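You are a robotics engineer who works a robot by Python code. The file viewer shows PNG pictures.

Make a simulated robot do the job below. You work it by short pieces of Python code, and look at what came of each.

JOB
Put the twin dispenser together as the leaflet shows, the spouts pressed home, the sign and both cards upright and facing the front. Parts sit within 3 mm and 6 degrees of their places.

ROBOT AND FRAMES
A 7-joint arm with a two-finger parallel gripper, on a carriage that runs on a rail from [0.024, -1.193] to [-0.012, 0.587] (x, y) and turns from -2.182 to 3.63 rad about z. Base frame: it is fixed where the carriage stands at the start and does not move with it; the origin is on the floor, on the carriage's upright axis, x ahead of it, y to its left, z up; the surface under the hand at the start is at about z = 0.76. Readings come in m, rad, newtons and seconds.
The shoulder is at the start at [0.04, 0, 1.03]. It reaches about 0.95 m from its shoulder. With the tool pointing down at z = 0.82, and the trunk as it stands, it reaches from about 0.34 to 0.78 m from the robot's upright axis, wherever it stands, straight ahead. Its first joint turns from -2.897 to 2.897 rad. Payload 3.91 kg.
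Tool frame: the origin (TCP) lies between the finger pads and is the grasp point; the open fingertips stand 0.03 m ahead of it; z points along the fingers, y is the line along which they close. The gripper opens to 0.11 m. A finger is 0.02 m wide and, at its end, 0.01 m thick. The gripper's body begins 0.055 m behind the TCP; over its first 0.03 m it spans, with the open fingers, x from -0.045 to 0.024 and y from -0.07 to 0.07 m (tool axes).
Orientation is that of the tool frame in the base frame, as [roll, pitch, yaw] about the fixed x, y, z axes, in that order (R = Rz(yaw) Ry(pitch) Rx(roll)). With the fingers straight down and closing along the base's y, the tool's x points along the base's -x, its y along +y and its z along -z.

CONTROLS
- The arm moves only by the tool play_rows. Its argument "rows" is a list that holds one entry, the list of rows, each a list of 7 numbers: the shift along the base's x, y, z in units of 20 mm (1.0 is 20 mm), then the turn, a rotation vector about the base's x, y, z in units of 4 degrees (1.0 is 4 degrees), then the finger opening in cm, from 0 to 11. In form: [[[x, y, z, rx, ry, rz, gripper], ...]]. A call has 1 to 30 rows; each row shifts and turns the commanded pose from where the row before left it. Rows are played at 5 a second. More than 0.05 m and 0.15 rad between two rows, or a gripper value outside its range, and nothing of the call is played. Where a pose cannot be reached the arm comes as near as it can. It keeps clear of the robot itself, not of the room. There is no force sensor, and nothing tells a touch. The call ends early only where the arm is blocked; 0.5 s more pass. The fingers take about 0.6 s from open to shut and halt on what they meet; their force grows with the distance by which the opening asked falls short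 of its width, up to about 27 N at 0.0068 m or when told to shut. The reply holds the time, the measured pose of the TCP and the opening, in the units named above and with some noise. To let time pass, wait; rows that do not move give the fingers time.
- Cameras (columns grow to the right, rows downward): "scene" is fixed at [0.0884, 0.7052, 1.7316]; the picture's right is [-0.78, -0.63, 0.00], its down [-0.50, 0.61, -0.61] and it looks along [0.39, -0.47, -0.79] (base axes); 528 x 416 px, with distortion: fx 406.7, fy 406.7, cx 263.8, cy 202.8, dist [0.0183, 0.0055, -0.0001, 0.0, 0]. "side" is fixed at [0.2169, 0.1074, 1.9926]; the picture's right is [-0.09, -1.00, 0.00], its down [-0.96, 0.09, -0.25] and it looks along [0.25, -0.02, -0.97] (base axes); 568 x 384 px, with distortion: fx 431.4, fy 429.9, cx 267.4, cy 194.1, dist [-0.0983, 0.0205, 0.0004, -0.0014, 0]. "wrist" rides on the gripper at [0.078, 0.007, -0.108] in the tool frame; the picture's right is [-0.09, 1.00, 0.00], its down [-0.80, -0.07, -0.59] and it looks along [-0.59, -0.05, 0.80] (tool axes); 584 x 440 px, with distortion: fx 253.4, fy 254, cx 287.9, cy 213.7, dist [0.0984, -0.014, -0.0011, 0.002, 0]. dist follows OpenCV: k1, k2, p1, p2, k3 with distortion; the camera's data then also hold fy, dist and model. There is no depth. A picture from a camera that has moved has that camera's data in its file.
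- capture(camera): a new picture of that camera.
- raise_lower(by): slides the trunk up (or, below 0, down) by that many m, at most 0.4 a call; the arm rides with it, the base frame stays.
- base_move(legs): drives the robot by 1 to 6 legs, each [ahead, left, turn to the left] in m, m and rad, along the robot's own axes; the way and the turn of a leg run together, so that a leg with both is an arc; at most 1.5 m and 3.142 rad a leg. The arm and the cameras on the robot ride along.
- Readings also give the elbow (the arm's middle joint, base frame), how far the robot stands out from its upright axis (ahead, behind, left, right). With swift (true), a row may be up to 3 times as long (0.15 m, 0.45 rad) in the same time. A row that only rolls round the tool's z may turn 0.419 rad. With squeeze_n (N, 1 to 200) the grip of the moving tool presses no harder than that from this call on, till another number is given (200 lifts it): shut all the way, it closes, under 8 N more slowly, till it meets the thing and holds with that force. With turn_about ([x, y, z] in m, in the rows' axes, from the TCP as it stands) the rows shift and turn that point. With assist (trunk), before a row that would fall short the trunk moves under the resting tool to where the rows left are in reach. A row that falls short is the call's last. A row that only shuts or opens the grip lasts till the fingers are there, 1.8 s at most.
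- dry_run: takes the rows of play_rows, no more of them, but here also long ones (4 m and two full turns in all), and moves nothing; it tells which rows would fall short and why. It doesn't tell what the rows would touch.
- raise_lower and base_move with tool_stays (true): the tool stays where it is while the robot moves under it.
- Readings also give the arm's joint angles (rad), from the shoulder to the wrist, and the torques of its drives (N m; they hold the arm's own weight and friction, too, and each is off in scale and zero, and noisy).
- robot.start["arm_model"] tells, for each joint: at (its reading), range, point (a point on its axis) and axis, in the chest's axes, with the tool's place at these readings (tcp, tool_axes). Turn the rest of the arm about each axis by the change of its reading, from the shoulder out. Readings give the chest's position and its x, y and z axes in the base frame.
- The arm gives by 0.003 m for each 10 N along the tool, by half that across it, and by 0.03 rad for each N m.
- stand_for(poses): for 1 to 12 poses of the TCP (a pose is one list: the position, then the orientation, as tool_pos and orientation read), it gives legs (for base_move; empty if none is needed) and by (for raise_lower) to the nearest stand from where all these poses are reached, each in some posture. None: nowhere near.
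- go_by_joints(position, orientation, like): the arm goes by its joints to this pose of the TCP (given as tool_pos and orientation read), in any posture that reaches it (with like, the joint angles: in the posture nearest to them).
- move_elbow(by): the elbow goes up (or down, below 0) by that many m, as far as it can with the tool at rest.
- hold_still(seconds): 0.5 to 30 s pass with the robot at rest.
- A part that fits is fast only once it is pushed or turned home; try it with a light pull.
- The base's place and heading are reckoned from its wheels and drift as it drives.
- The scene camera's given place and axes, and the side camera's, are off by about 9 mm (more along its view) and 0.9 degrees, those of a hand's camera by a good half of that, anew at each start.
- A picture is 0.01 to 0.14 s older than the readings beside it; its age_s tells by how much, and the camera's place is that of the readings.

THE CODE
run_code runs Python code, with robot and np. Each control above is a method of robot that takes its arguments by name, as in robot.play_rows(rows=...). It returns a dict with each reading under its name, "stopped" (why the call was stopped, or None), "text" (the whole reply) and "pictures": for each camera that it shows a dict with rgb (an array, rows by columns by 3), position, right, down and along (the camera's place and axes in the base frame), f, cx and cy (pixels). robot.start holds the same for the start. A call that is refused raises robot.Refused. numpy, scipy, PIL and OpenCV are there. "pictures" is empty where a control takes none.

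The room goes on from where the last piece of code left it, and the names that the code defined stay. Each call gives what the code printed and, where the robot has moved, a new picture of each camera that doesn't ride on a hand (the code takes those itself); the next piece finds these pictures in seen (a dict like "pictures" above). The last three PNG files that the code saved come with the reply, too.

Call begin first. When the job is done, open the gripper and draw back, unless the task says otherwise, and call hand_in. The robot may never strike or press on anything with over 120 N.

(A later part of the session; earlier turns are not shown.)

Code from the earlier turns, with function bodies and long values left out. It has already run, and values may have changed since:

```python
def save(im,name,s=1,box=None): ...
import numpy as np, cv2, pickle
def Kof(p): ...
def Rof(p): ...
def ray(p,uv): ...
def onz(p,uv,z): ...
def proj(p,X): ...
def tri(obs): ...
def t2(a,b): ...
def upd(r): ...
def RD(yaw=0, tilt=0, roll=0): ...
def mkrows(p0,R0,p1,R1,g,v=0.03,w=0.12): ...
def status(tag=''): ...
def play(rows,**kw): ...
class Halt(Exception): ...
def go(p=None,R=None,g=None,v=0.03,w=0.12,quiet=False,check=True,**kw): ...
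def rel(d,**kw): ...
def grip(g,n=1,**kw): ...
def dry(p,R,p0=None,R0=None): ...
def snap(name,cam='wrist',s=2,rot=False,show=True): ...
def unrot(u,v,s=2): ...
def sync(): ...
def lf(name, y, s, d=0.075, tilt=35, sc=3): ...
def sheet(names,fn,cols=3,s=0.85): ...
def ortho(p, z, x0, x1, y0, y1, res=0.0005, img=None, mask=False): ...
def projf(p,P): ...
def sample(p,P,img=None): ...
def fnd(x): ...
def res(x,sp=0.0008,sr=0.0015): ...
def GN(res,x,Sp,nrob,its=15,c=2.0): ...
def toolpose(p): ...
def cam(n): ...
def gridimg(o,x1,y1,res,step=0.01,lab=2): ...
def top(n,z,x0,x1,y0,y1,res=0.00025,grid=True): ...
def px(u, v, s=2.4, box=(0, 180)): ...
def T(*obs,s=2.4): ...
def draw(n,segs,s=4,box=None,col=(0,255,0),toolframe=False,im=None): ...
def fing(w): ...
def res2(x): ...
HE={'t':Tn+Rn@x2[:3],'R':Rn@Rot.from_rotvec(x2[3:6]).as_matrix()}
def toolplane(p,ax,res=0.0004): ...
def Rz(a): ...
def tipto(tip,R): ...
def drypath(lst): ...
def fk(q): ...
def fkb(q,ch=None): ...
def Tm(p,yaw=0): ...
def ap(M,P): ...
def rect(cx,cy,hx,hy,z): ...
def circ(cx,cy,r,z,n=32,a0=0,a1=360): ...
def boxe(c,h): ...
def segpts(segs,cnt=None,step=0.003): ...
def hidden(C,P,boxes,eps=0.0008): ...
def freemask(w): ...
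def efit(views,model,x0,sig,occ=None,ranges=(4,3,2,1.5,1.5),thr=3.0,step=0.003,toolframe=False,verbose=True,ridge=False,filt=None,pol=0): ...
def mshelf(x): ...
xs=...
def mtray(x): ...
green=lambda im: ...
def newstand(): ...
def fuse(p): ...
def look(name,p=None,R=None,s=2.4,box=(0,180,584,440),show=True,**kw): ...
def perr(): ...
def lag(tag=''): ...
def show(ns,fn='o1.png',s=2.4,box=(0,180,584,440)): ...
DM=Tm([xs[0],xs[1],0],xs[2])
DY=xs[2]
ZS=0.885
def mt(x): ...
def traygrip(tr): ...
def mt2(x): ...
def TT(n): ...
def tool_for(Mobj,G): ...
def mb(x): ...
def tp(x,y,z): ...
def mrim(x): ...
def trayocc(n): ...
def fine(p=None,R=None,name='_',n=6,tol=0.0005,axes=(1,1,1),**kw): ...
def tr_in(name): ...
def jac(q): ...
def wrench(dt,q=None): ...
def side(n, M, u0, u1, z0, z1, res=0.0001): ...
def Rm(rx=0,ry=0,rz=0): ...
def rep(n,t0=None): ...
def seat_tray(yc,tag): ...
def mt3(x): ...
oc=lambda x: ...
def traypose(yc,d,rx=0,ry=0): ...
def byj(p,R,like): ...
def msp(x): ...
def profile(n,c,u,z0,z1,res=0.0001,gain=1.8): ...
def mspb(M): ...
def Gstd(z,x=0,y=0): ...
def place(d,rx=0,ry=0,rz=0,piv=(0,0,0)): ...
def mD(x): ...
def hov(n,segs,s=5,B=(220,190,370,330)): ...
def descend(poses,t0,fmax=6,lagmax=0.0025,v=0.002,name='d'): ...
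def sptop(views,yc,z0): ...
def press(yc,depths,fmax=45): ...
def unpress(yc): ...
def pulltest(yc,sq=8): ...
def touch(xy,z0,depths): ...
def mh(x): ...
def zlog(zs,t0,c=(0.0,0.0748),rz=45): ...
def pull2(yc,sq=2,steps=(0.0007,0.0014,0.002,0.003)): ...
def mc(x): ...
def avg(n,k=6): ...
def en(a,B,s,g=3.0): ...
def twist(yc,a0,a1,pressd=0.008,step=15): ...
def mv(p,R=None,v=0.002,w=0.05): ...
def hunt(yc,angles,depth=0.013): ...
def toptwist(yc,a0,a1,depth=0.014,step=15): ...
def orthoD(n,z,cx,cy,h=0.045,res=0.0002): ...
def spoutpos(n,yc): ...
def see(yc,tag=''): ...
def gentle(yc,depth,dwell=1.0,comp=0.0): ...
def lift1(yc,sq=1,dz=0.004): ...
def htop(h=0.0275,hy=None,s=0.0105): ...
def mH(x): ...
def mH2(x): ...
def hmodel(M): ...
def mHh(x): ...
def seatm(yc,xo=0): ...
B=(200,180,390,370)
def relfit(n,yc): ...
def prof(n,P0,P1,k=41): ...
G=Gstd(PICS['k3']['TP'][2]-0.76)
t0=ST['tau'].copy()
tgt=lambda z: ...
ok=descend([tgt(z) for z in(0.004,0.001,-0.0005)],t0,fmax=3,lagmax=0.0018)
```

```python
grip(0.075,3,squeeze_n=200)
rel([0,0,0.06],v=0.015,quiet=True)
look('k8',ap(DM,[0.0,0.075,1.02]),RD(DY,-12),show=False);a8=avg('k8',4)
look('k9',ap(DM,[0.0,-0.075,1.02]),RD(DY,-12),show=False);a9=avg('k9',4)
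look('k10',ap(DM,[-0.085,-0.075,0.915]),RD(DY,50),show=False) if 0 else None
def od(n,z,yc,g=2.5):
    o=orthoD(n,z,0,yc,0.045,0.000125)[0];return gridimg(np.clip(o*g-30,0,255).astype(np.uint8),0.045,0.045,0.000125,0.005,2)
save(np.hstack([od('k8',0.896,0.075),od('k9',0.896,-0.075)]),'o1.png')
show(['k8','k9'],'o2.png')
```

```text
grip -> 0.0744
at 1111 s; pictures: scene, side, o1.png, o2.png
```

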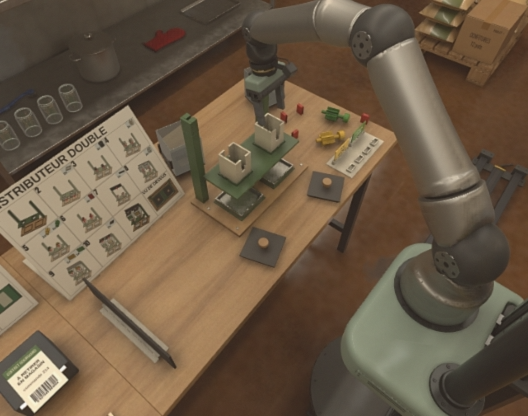

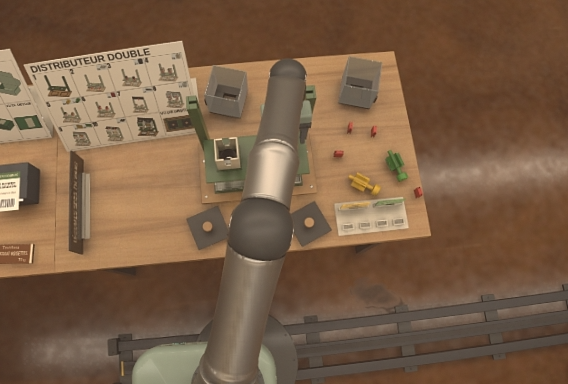

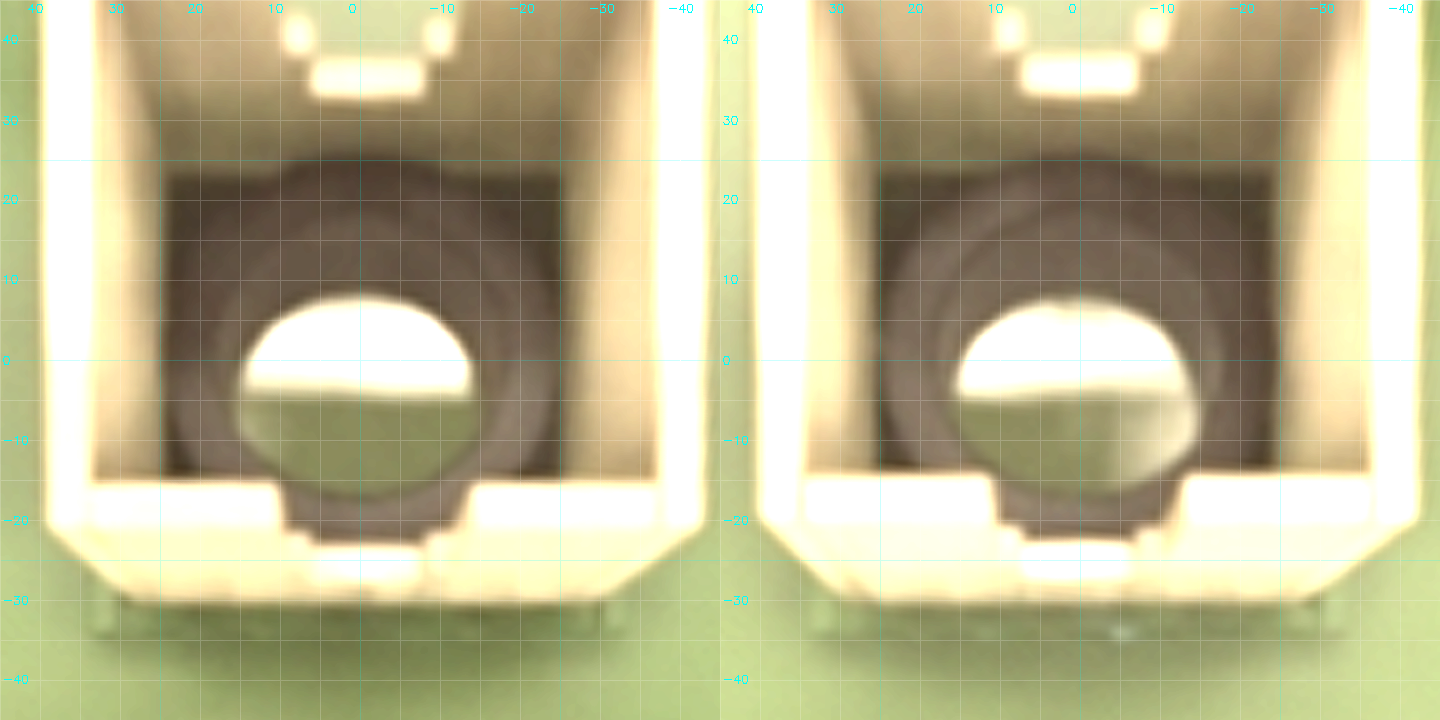

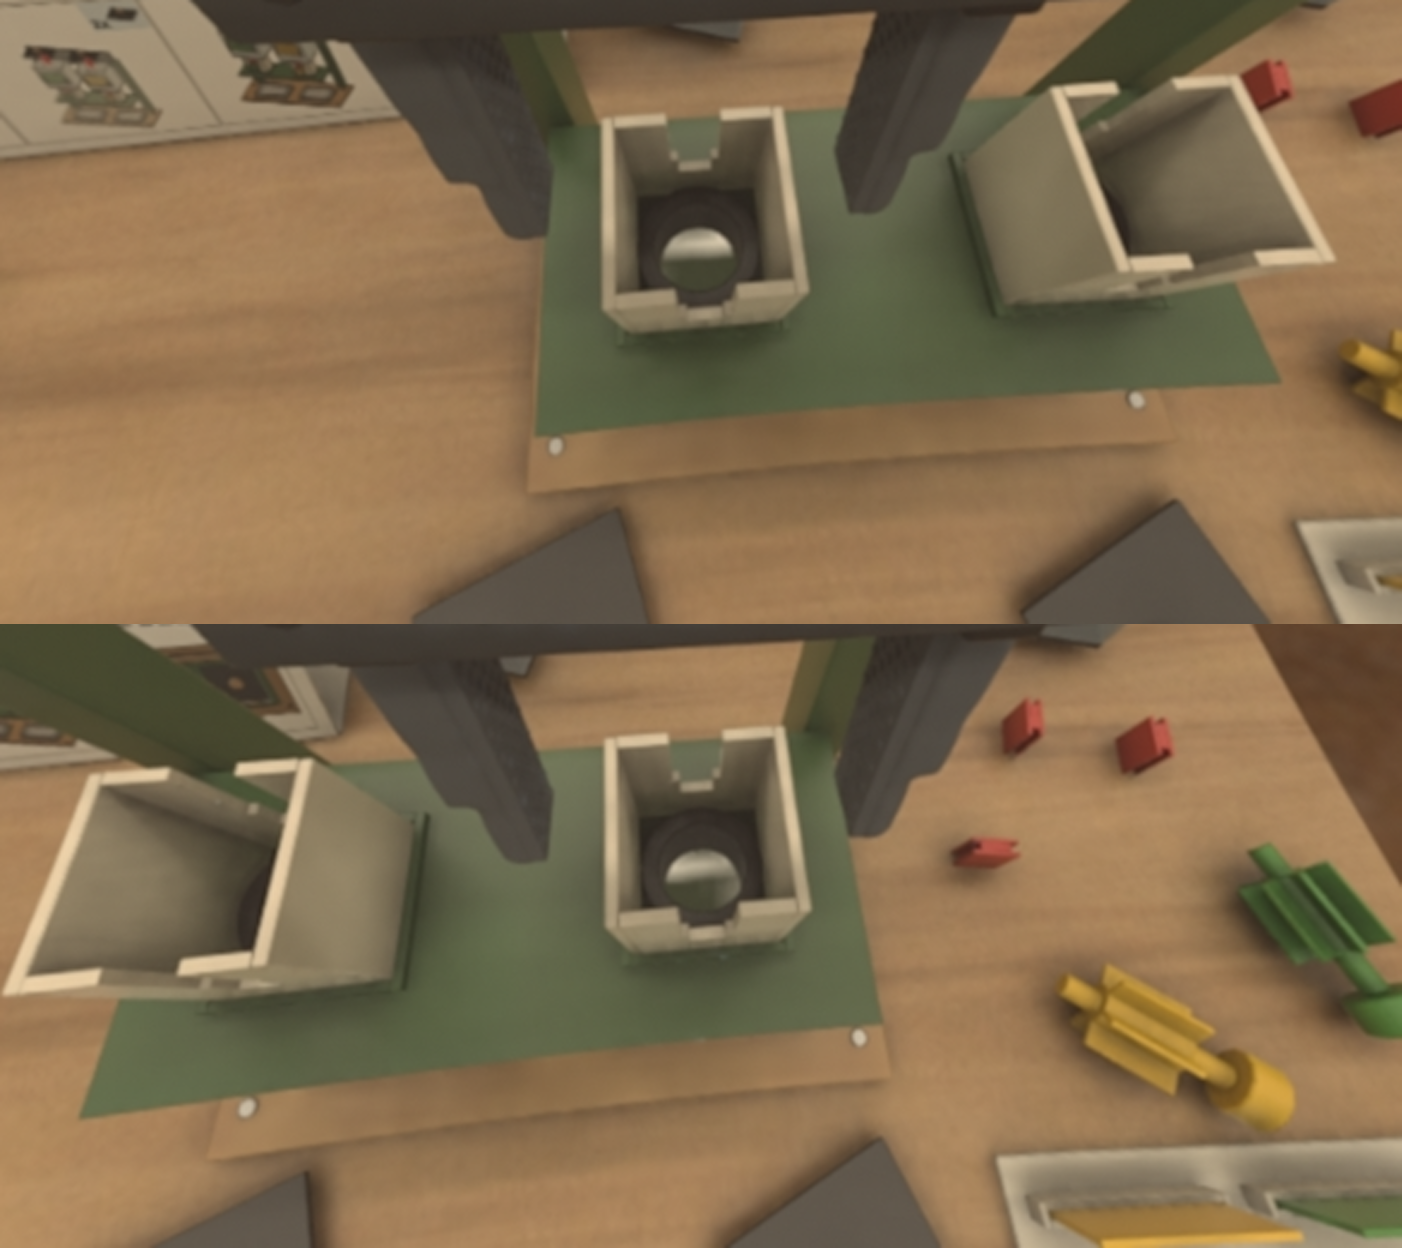

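```python
go([0.48,0.15,1.10],RD(0),g=0.11,quiet=True)
def drive(dy):
    r=upd(robot.base_move(legs=[[-0.0202*dy+0.0112*dy*0,dy,0]]));print(r['stopped'],r['robot x, y, heading'],r['chest position'],r['chest axes'][0]);newstand()
drive(-0.23)
def hboxes(M=None):
    M=DM if M is None else M
    return [(M@Tm([0,s*0.075,0.924]),(0.031,0.031,0.04)) for s in(1,-1)]+[(M@Tm([0.077,s*0.135,0.93]),(0.016,0.016,0.16)) for s in(1,-1)]
def mloc(x):
    M=Tm([x[0],x[1],x[3]],x[2])
    return [ap(M,[(0.0619,0.11,0),(0.0619,-0.11,0)]),ap(M,[(0.06,0.1398,0),(-0.0616,0.1398,0),(-0.0616,-0.1398,0),(0.06,-0.1398,0)])]
def reloc(views,x0,occ=None,ranges=(5,4,3,2,1.5,1)):
    occ=occ or hboxes
    x=efit(views,mloc,x0,[.004,.004,1,.0005],occ=lambda x:occ(Tm([x[0],x[1],0],x[2])),ranges=ranges);return x
print('old',reloc(['k7','k8','k9'],xs[:4],ranges=(2,1.5,1)))
look('r1',[0.57,0.04,1.05],RD(0),show=False)
look('r2',[0.60,0.16,1.05],RD(0,-8),show=False)
look('r3',[0.56,-0.02,1.05],RD(50,5),show=False)
xs2=reloc(['r1','r2','r3'],xs[:4])
for n in('r1','r2','r3'): reloc([n],xs2,ranges=(2,1.5,1))
save(np.vstack([draw(n,mloc(xs2),2.4) for n in('r1','r3')]),'o1.png')
```

```text
None [-0.0008, -0.032, -0.011] [0.0014, -0.0293, 1.1282] [0.9999, -0.0146, -0.0002]
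fit [0.6082 0.0993 1.005  0.8854] n [116, 143, 146] med px 0.14
old [0.6082 0.0993 1.005  0.8854]
fit [0.6075 0.0991 1.15   0.8857] n [163, 180, 114] med px 0.34
fit [0.608  0.0992 1.6052 0.8858] n [162] med px 0.27
fit [0.6076 0.0996 1.1122 0.8859] n [180] med px 0.13
fit [0.6066 0.0982 1.3464 0.8871] n [121] med px 0.37
at 1121 s; pictures: scene, side, o1.png
```

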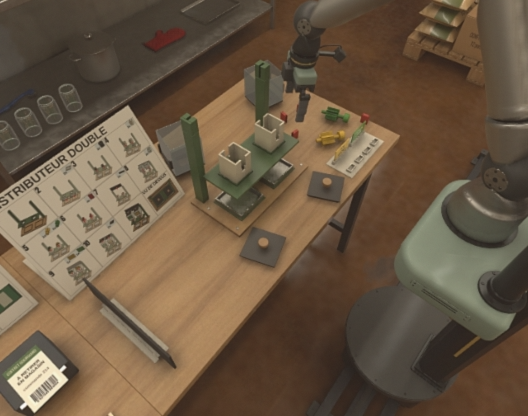

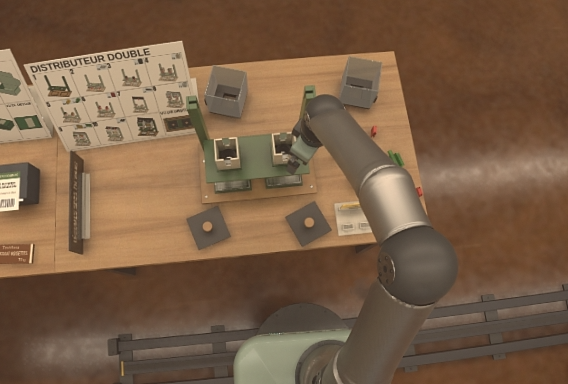

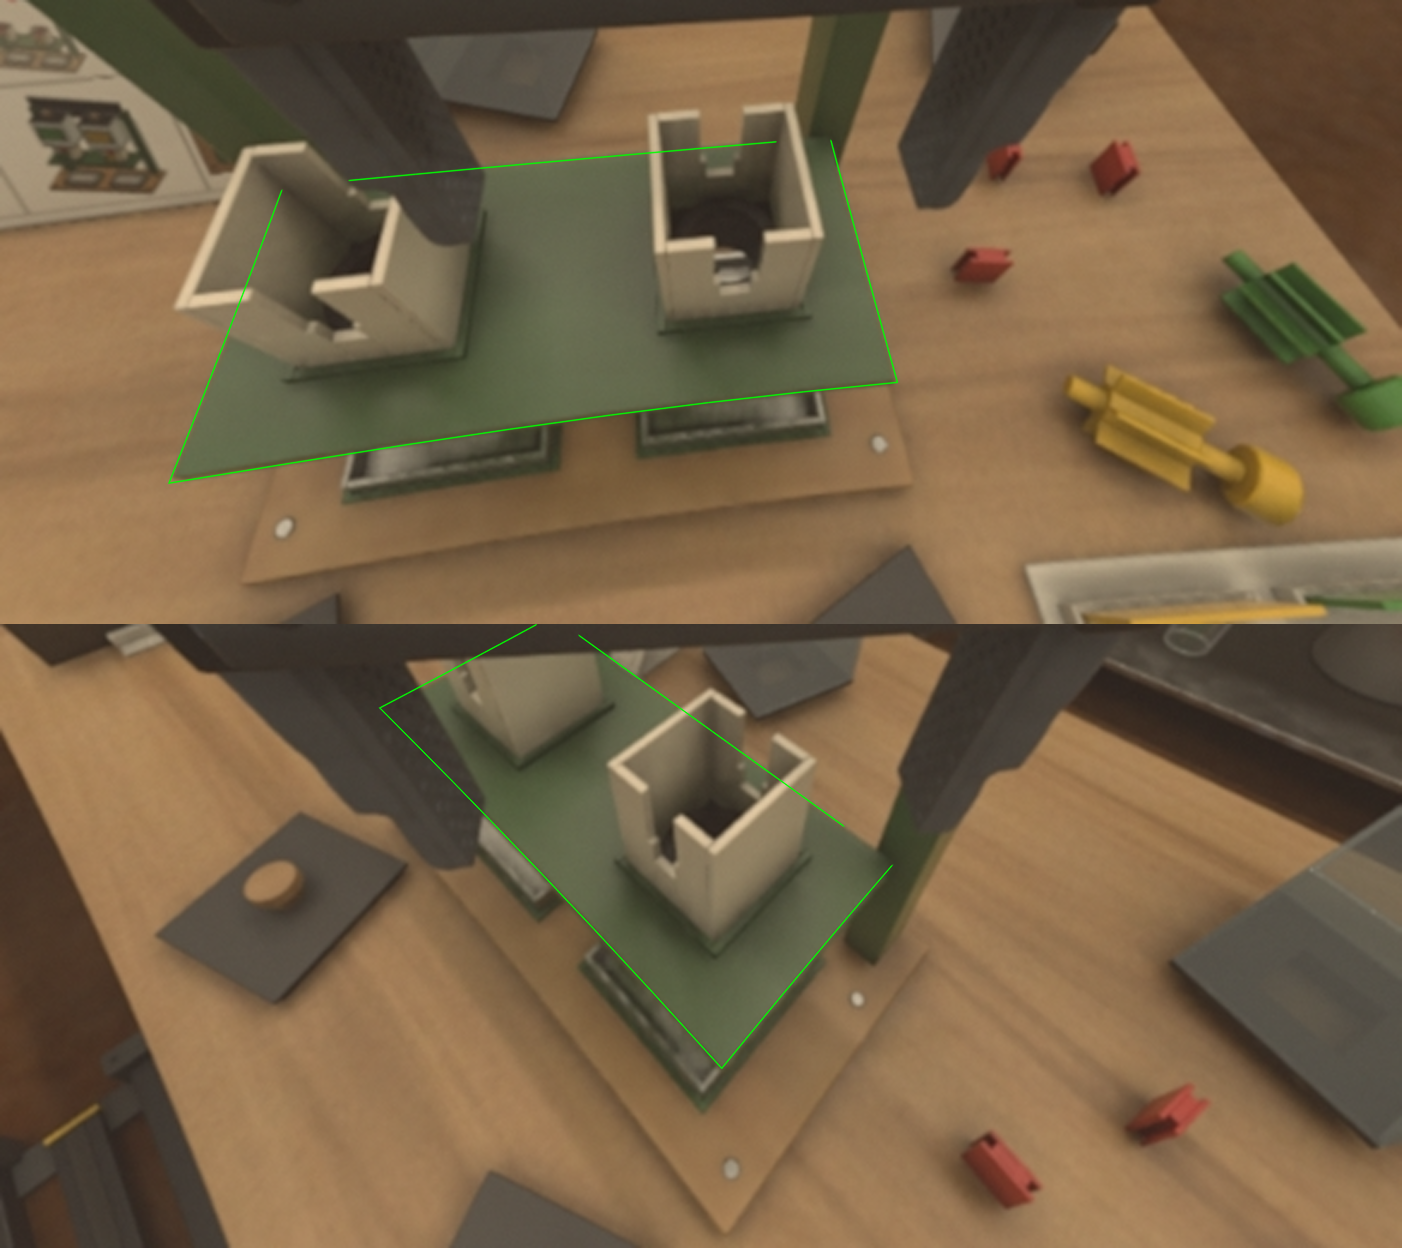

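```python
DM=Tm([0.6078,0.0992,0],1.1);DY=1.1
go([0.55,-0.15,1.03],RD(0),quiet=True)
look('w1',[0.58,-0.19,0.90],RD(0,0),show=False)
look('w2',[0.62,-0.28,0.89],RD(0,0),show=False)
look('w3',[0.70,-0.19,0.89],RD(0,0),show=False)
look('w4',[0.54,-0.33,0.90],RD(0,0),show=False)
show(['w1','w2'],'o1.png');show(['w3','w4'],'o2.png')
```

```text
at 1131 s; pictures: scene, side, o1.png, o2.png
```

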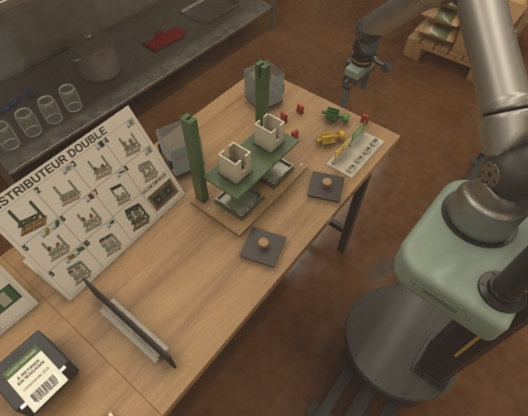

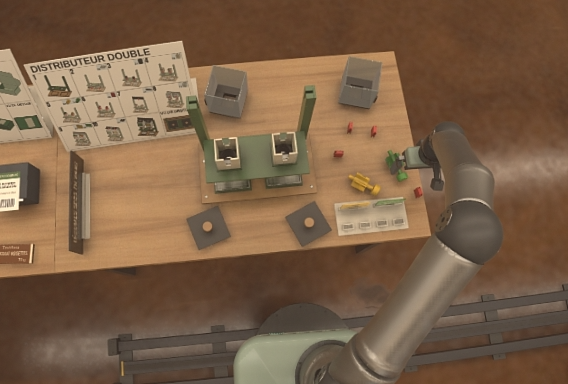

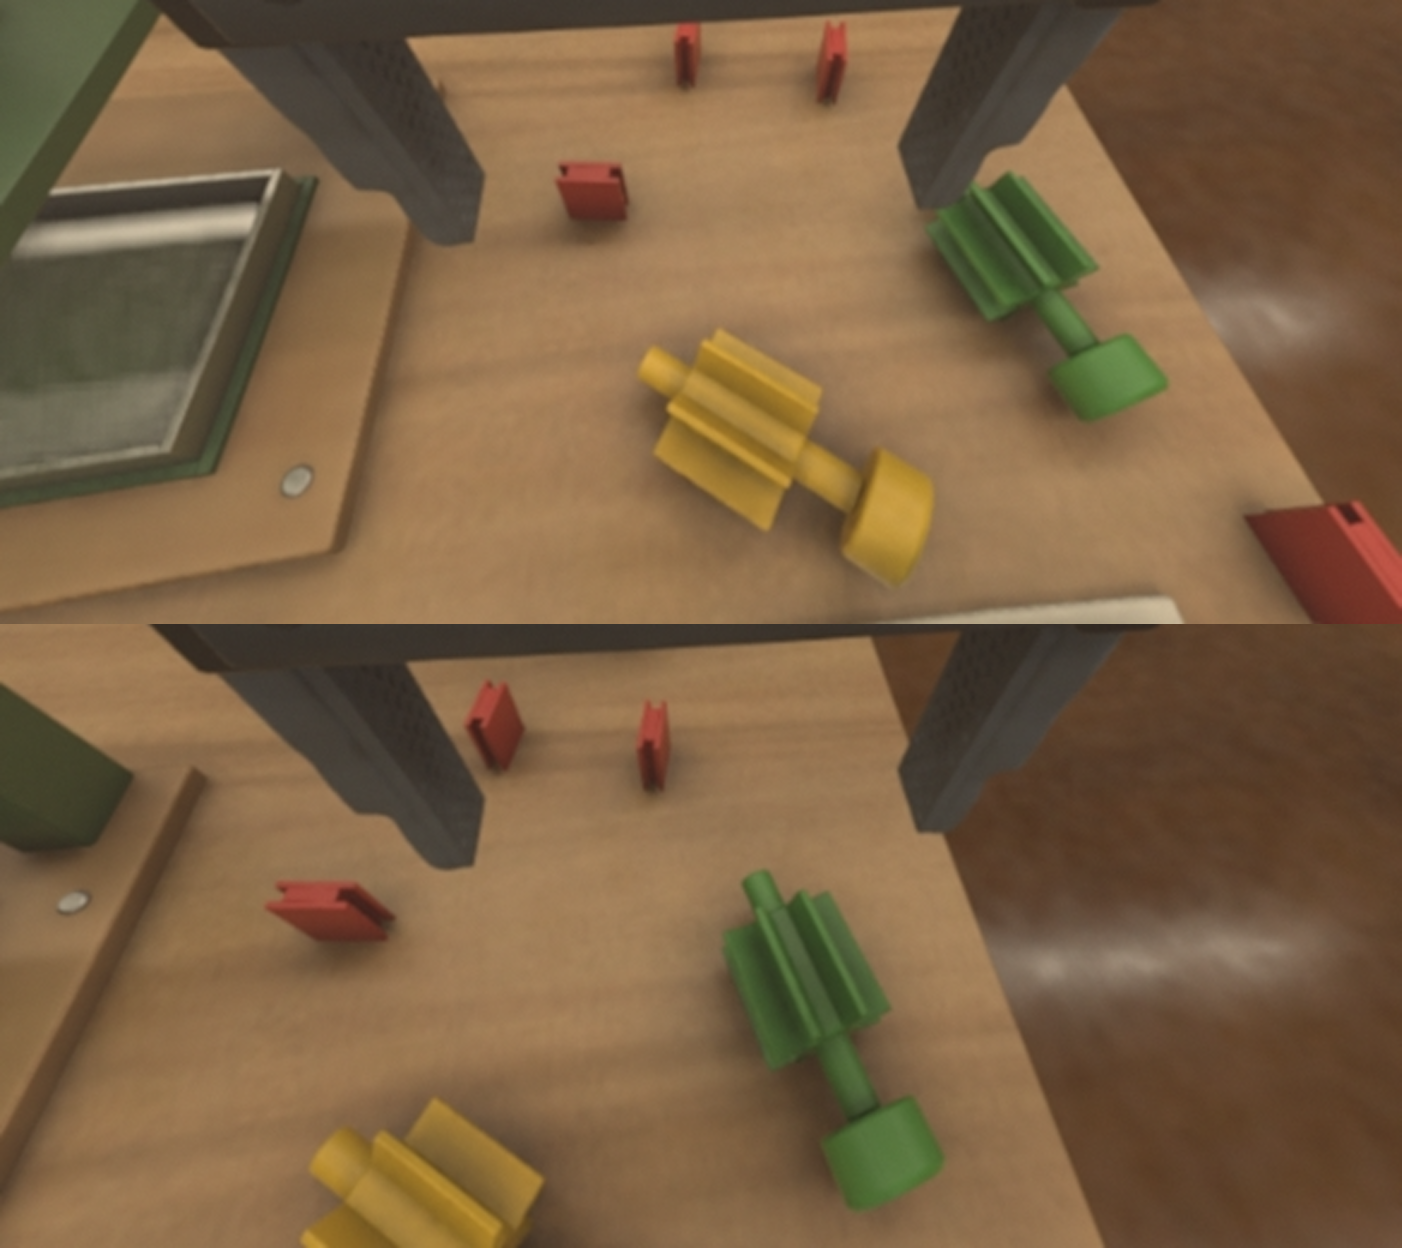

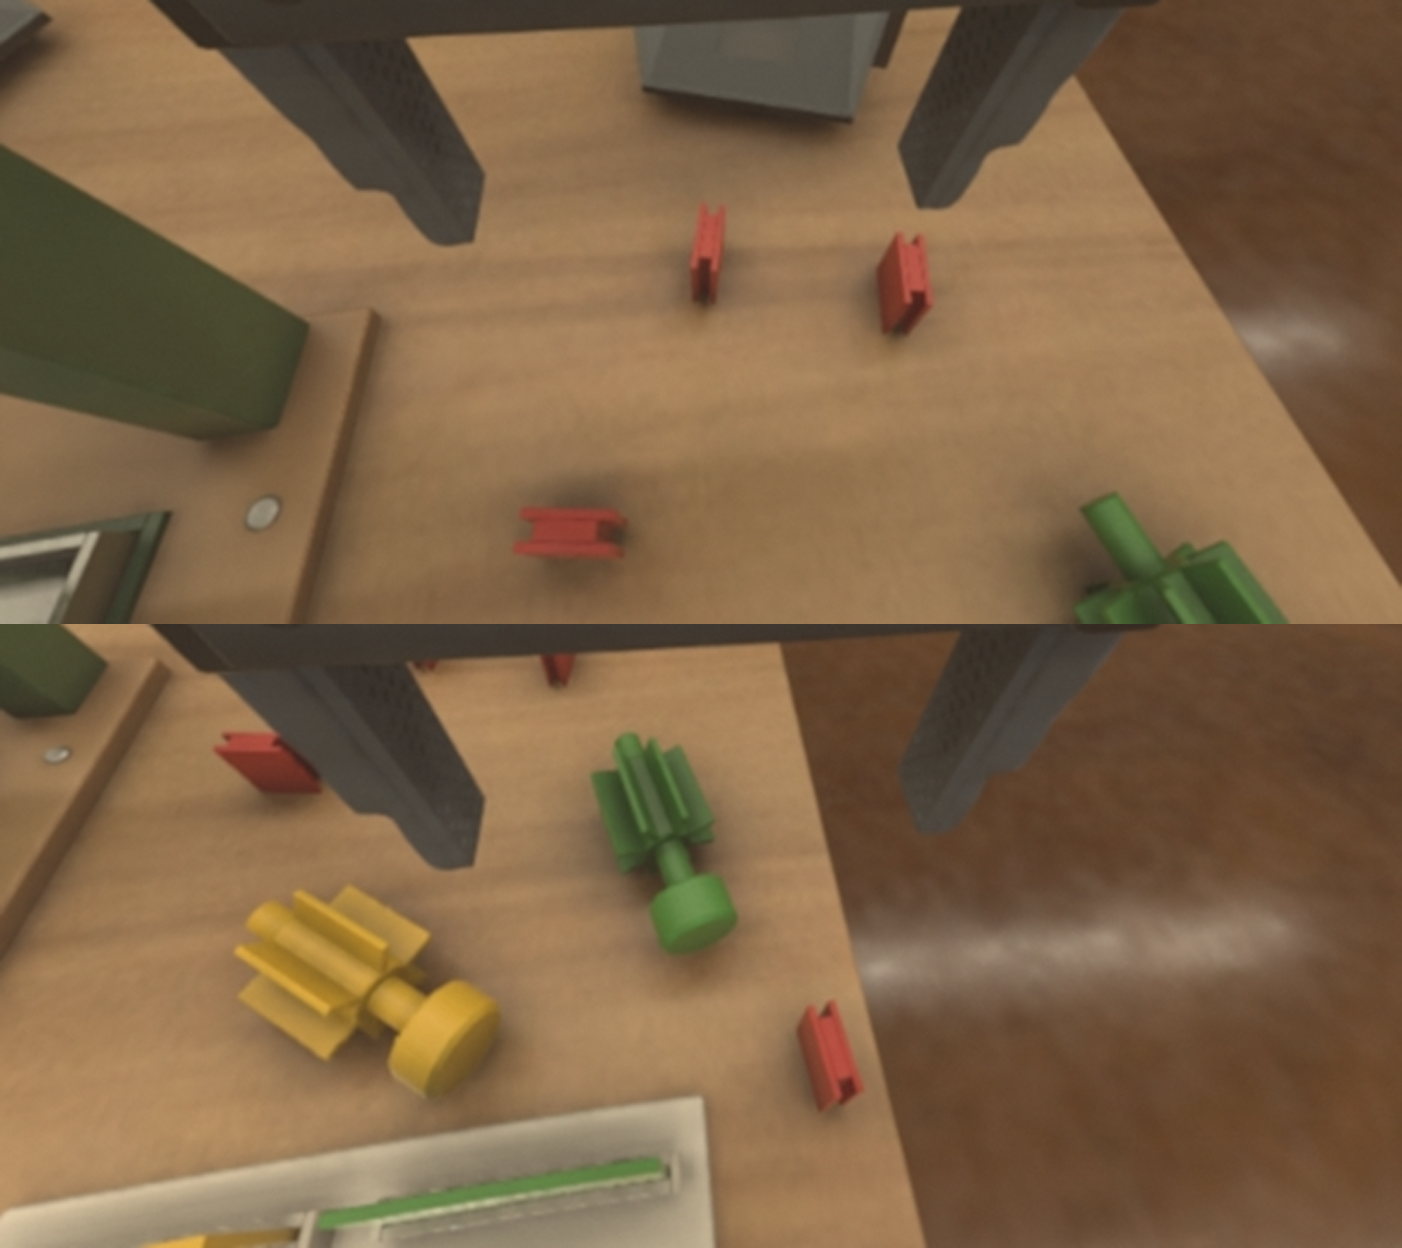

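```python
look('w5',[0.56,-0.21,0.91],RD(-35,15),show=False)
look('w6',[0.60,-0.30,0.90],RD(-70,10),show=False)
look('w7',[0.56,-0.20,0.90],RD(60,0),show=False)
show(['w5','w6'],'o1.png')
save(np.hstack([top(n,0.779,0.48,0.66,-0.36,-0.13,0.0003) for n in('w1','w4')]),'o2.png')
save(np.hstack([top(n,0.779,0.48,0.66,-0.36,-0.13,0.0003) for n in('w7','w6')]),'o3.png')
```

```text
at 1141 s; pictures: scene, side, o1.png, o2.png, o3.png
```

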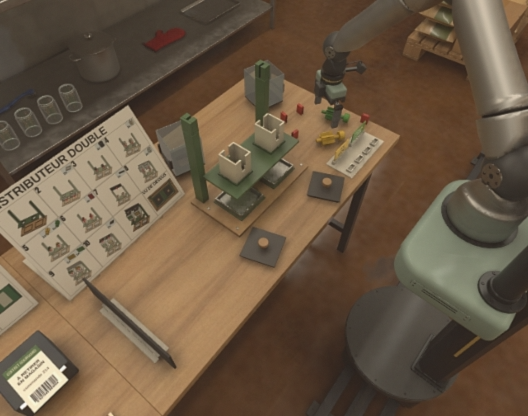

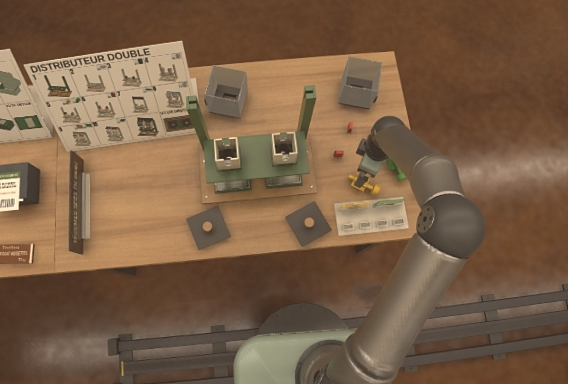

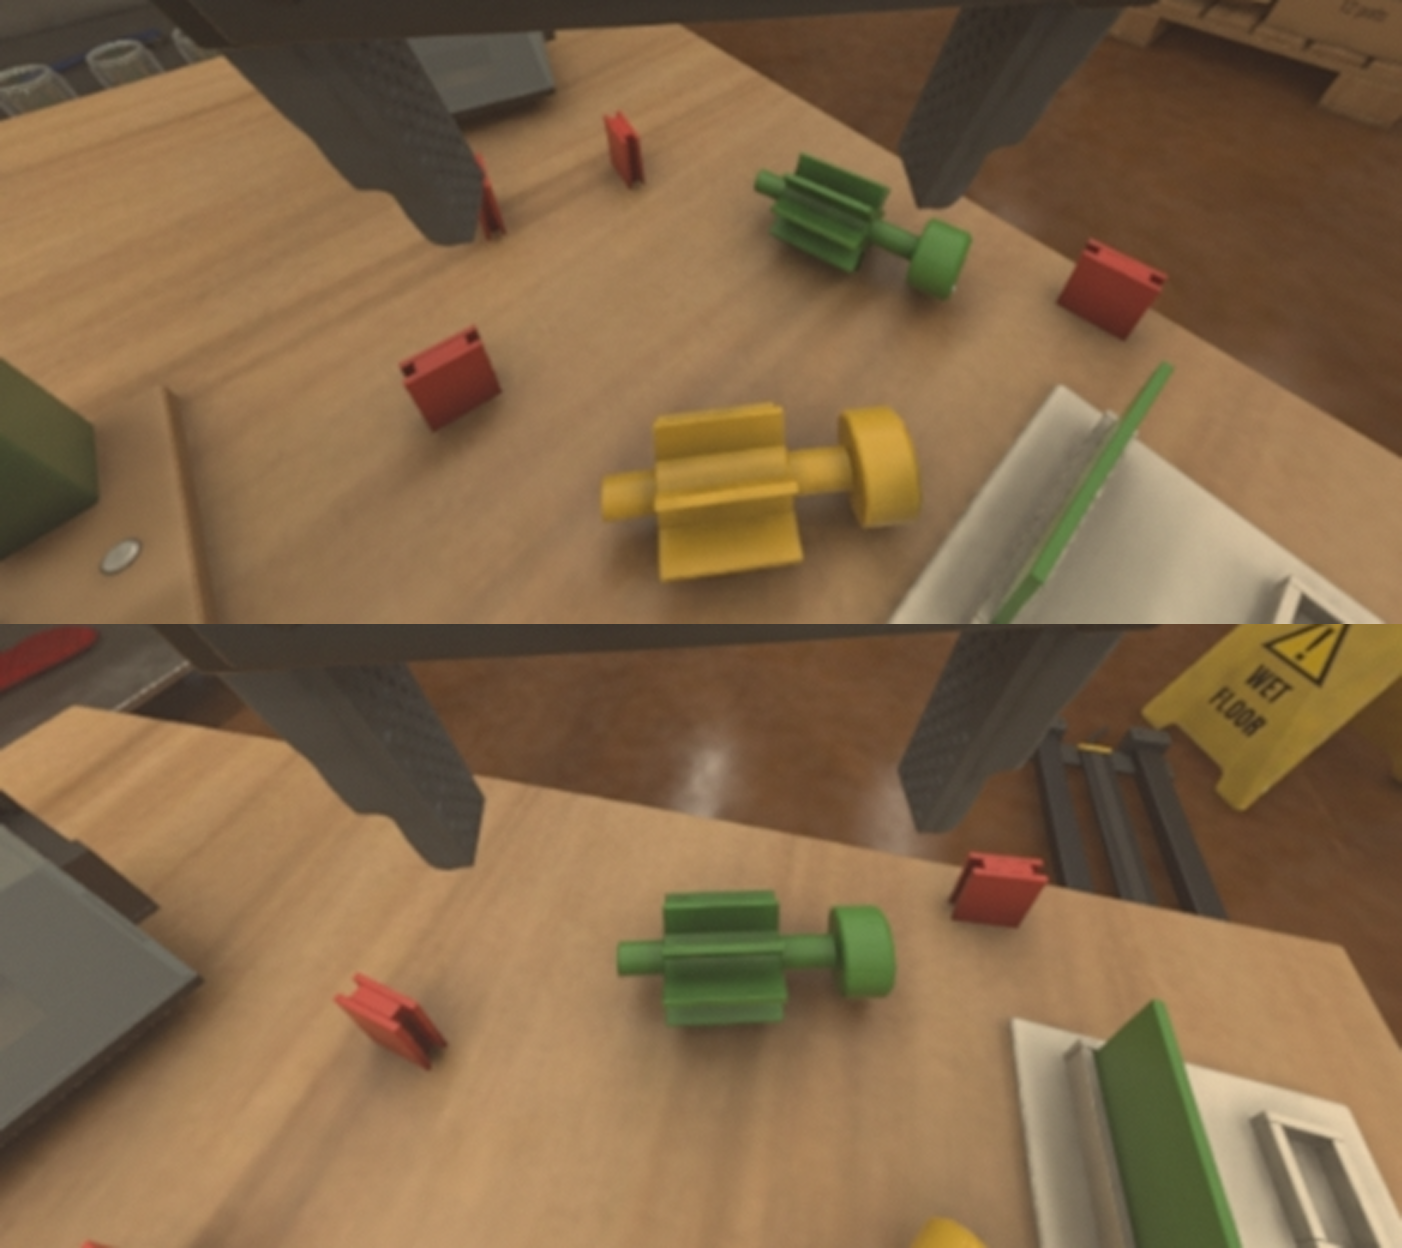

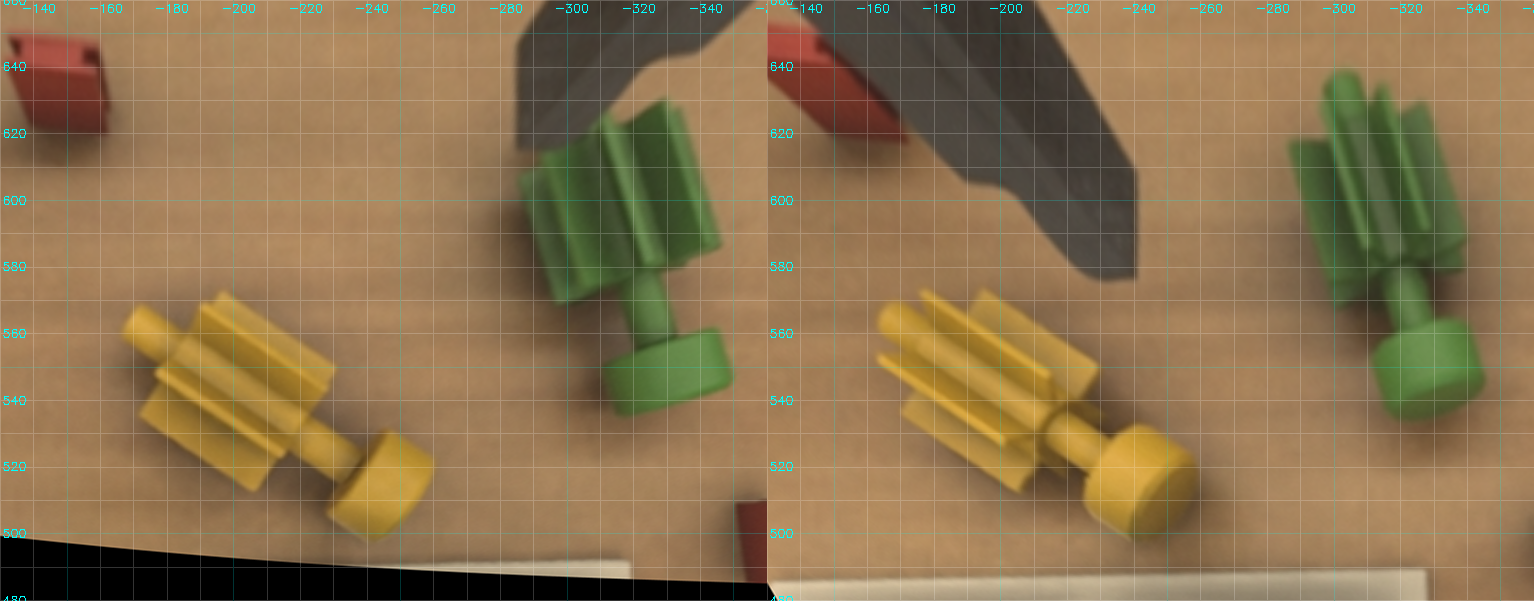

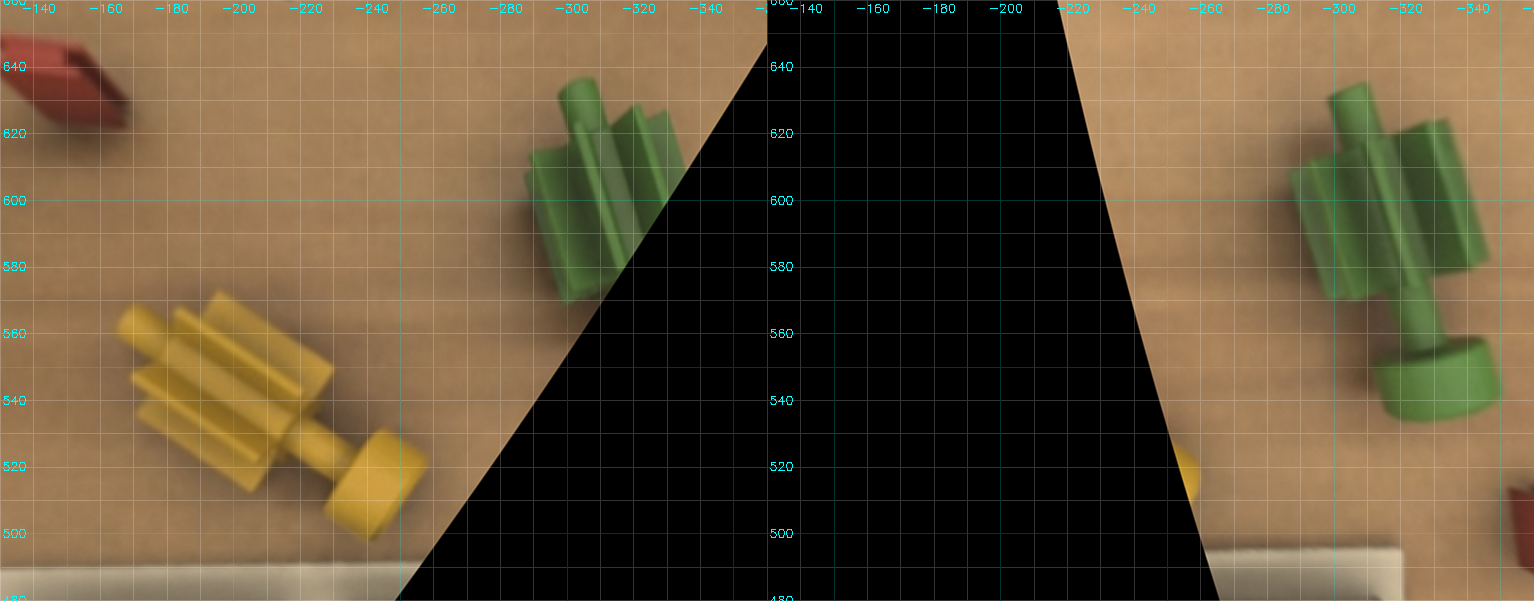

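```python
LIB6=r'''
def boxv(c,h): return np.array([[c[0]+a*h[0],c[1]+b*h[1],c[2]+d*h[2]] for a in(-1,1) for b in(-1,1) for d in(-1,1)])
def cylx(x0,x1,r,n=24):
    a=np.linspace(0,2*np.pi,n,endpoint=False);return np.vstack([np.c_[np.full(n,x),r*np.cos(a),r*np.sin(a)] for x in(x0,x1)])
def softmask(rgb,col):
    f=rgb.astype(np.float32);R,G_,B_=f[...,0],f[...,1],f[...,2];S=R+G_+B_+30
    if col=='y': v=((G_-B_)/S-0.115)/(0.23-0.115)
    if col=='g': v=((G_-R)/S+0.085)/(0.12+0.085)
    if col=='r': v=((R-G_)/S-0.09)/(0.32-0.09)
    return np.clip((v-0.5)*1.6+0.5,0,1)
def render(c,parts,box,ss=6):
    u0,v0,u1,v1=box;m=np.zeros(((v1-v0)*ss,(u1-u0)*ss),np.uint8)
    for P in parts:
        uv=projf(c,P)
        if np.isnan(uv).any(): continue
        q=((uv-[u0,v0]+0.5)*ss-0.5).astype(np.float32);h=cv2.convexHull(q)
        cv2.fillConvexPoly(m,np.round(h*16).astype(np.int32),255,cv2.LINE_8,4)
    return cv2.resize(m.astype(np.float32)/255,(u1-u0,v1-v0),interpolation=cv2.INTER_AREA)
def sfit(views,model,x0,sig,col,toolframe=False,blurs=(2.5,1.2,0.8),verbose=True,vis=None,pad=10,usemask=True):
    x0=np.array(x0,float);sig=np.array(sig,float);cs=[dict(cam(v)) for v in views]
    if toolframe:
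        for c in cs: c['position']=HE['t'];c['right'],c['down'],c['along']=HE['R'].T
    D=[]
    for c in cs:
        uv=projf(c,np.vstack(model(x0)))
        if np.isnan(uv).any(): continue
        b=(max(0,int(uv[:,0].min())-pad),max(0,int(uv[:,1].min())-pad),min(584,int(uv[:,0].max())+pad),min(440,int(uv[:,1].max())+pad))
        if b[2]-b[0]<8 or b[3]-b[1]<8: continue
        near=cv2.dilate(render(c,model(x0),b),np.ones((2*pad-3,2*pad-3)))>0
        D.append((c,b,softmask(c['rgb'],col)[b[1]:b[3],b[0]:b[2]],((freemask(c['w'])[b[1]:b[3],b[0]:b[2]]>0)|(not usemask))&near))
    z=np.zeros(len(x0))
    for bl in blurs:
        def f(z):
            P=model(x0+z*sig)
            return np.concatenate([(cv2.GaussianBlur(render(c,P,b)-m*w,(0,0),bl)*w).ravel()*3 if False else (cv2.GaussianBlur((render(c,P,b)-m)*w,(0,0),bl)).ravel()*3 for c,b,m,w in D]+[z])
        for it in range(6):
            r=f(z);J=np.array([(f(z+d*0.1)-f(z-d*0.1))/0.2 for d in np.eye(len(z))]).T
            dz=np.linalg.lstsq(J,-r,rcond=None)[0];z=z+np.clip(dz,-1,1)
            if np.abs(dz).max()<0.01: break
    x=x0+z*sig
    if verbose: print('sfit',x.round(4),'views',len(D),'rms %.3f'%np.sqrt((r[:-len(z)]**2).mean()/9))
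    if vis:
        T_=[]
        for c,b,m,w in D:
            k=300/max(b[3]-b[1],b[2]-b[0]);im=cv2.resize(c['rgb'][b[1]:b[3],b[0]:b[2]],None,fx=k,fy=k,interpolation=cv2.INTER_CUBIC)
            rr=cv2.resize(render(c,model(x),b),(im.shape[1],im.shape[0]),interpolation=cv2.INTER_CUBIC)
            cv2.drawContours(im,cv2.findContours((rr>0.5).astype(np.uint8),cv2.RETR_LIST,cv2.CHAIN_APPROX_NONE)[0],-1,(0,255,255),1)
            o=np.zeros((302,302,3),np.uint8);o[:im.shape[0],:im.shape[1]]=im[::-1,::-1];T_.append(o)
        save(np.hstack(T_[:5]),vis)
    return x
'''
open('/workdir/lib6.py','w').write(LIB6);exec(LIB6)
def rotor(dm,roll=0):
    vl,vr,ar,tip,k0,k1,kr=dm
    P=[cylx(-k0,tip,ar),cylx(-k1,-k0,kr),cylx(-vl,vl,0.009)]
    for a in(0,60,120): P.append(ap(Rm(a+roll),boxv((0,0,0),(vl,vr,0.0015))))
    return P
def mro(x): return [ap(Tm(x[:3],x[3])@Rm(0,x[4],0),p) for p in rotor(x[5:])]
dm0=[0.0205,0.022,0.0055,0.037,0.042,0.060,0.015]
RY=sfit(['w1','w4','w5','w7','w2'],mro,[0.5428,-0.2009,0.7795,55.8,0]+dm0,[.002,.002,.002,2,2]+[.002]*7,'y',vis='o1.png')
RG=sfit(['w1','w2','w4','w5','w6'],mro,[0.598,-0.3135,0.7795,16.5,0]+list(RY[5:]),[.002,.002,.002,2,2]+[.002]*7,'g',vis='o2.png')
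```

```text
sfit [ 0.5423 -0.201   0.7804 56.566   1.541   0.02    0.0212  0.0055  0.0377  0.0429  0.0588  0.0145] views 5 rms 0.148
sfit [ 0.5962 -0.3136  0.7816 16.9376  0.1055  0.0204  0.022   0.0054  0.037   0.0426  0.0595  0.0147] views 5 rms 0.096
at 1141 s; pictures: o1.png, o2.png
```

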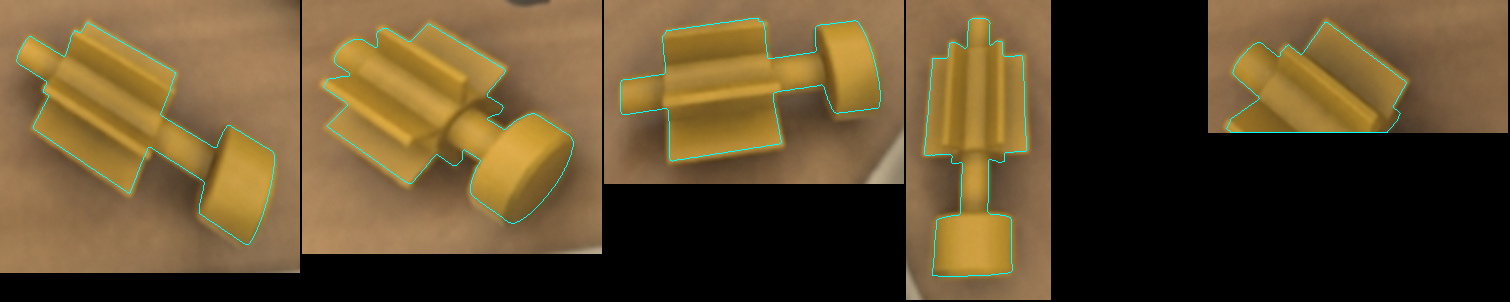

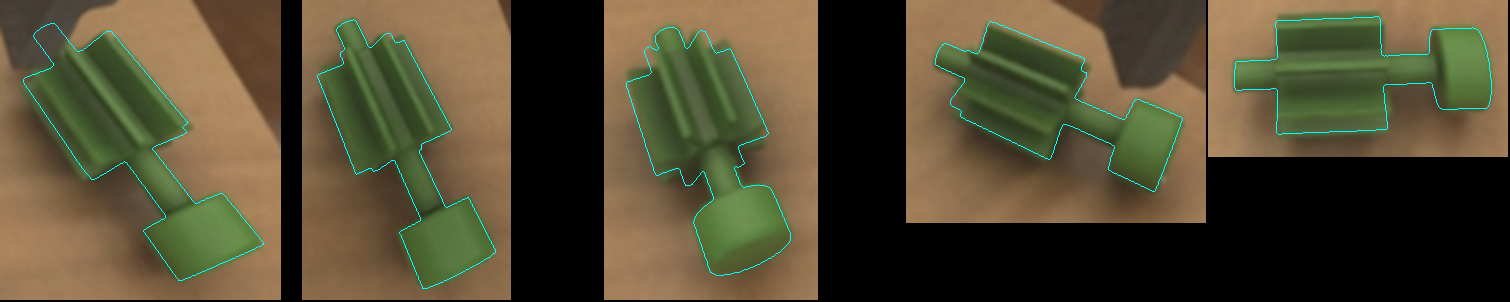

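```python
print('green card far end top');T(('w4',661,1160-624),('w5',1170,367),('w6',1158,1000-624))
T(('w4',320,1220-624),('w5',1036,578))
look('w8',[0.50,-0.22,0.93],RD(0,-15),show=False)
look('w9',[0.44,-0.22,0.93],RD(0,15),show=False)
show(['w8','w9'])
go([0.55,-0.1,1.03],RD(0),quiet=True)
look('x1',ap(DM,[0.0,-0.075,1.02]),RD(DY),show=False)
look('x2',ap(DM,[0.0,0.075,1.02]),RD(DY),show=False)
def mHD(x): return [ap(DM@Tm([x[0],x[1],0.963],x[2]),s) for s in htop(0.028)]
HL=efit(['r1','r2','x2'],mHD,[0,0.075,0],[.002,.002,1],ridge=1,ranges=(3,2,1.5,1.5))
HR=efit(['r1','r3','x1'],mHD,[0,-0.075,0],[.002,.002,1],ridge=1,ranges=(3,2,1.5,1.5))
efit(['x2'],mHD,[0,0.075,0],[.002,.002,1],ridge=1,ranges=(3,2,1.5,1.5));efit(['x1'],mHD,[0,-0.075,0],[.002,.002,1],ridge=1,ranges=(3,2,1.5,1.5))
```

```text
green card far end top
[ 0.4712 -0.3158  0.8192] [(0.3, -2.3), (0.6, 1.5), (0.8, -0.5)]
[ 0.4699 -0.2355  0.8194] [(0.1, -0.4), (0.3, 0.4)]
fit [ 0.0011  0.0749 -0.2194] n [39, 52, 46] med px 0.55
fit [ 0.0011 -0.0748 -0.201 ] n [56, 56, 46] med px 0.35
fit [0.0009 0.0751 0.1424] n [43] med px 0.4
fit [ 0.0013 -0.0751  0.0024] n [47] med px 0.3
at 1151 s; pictures: scene, side, o1.png
```

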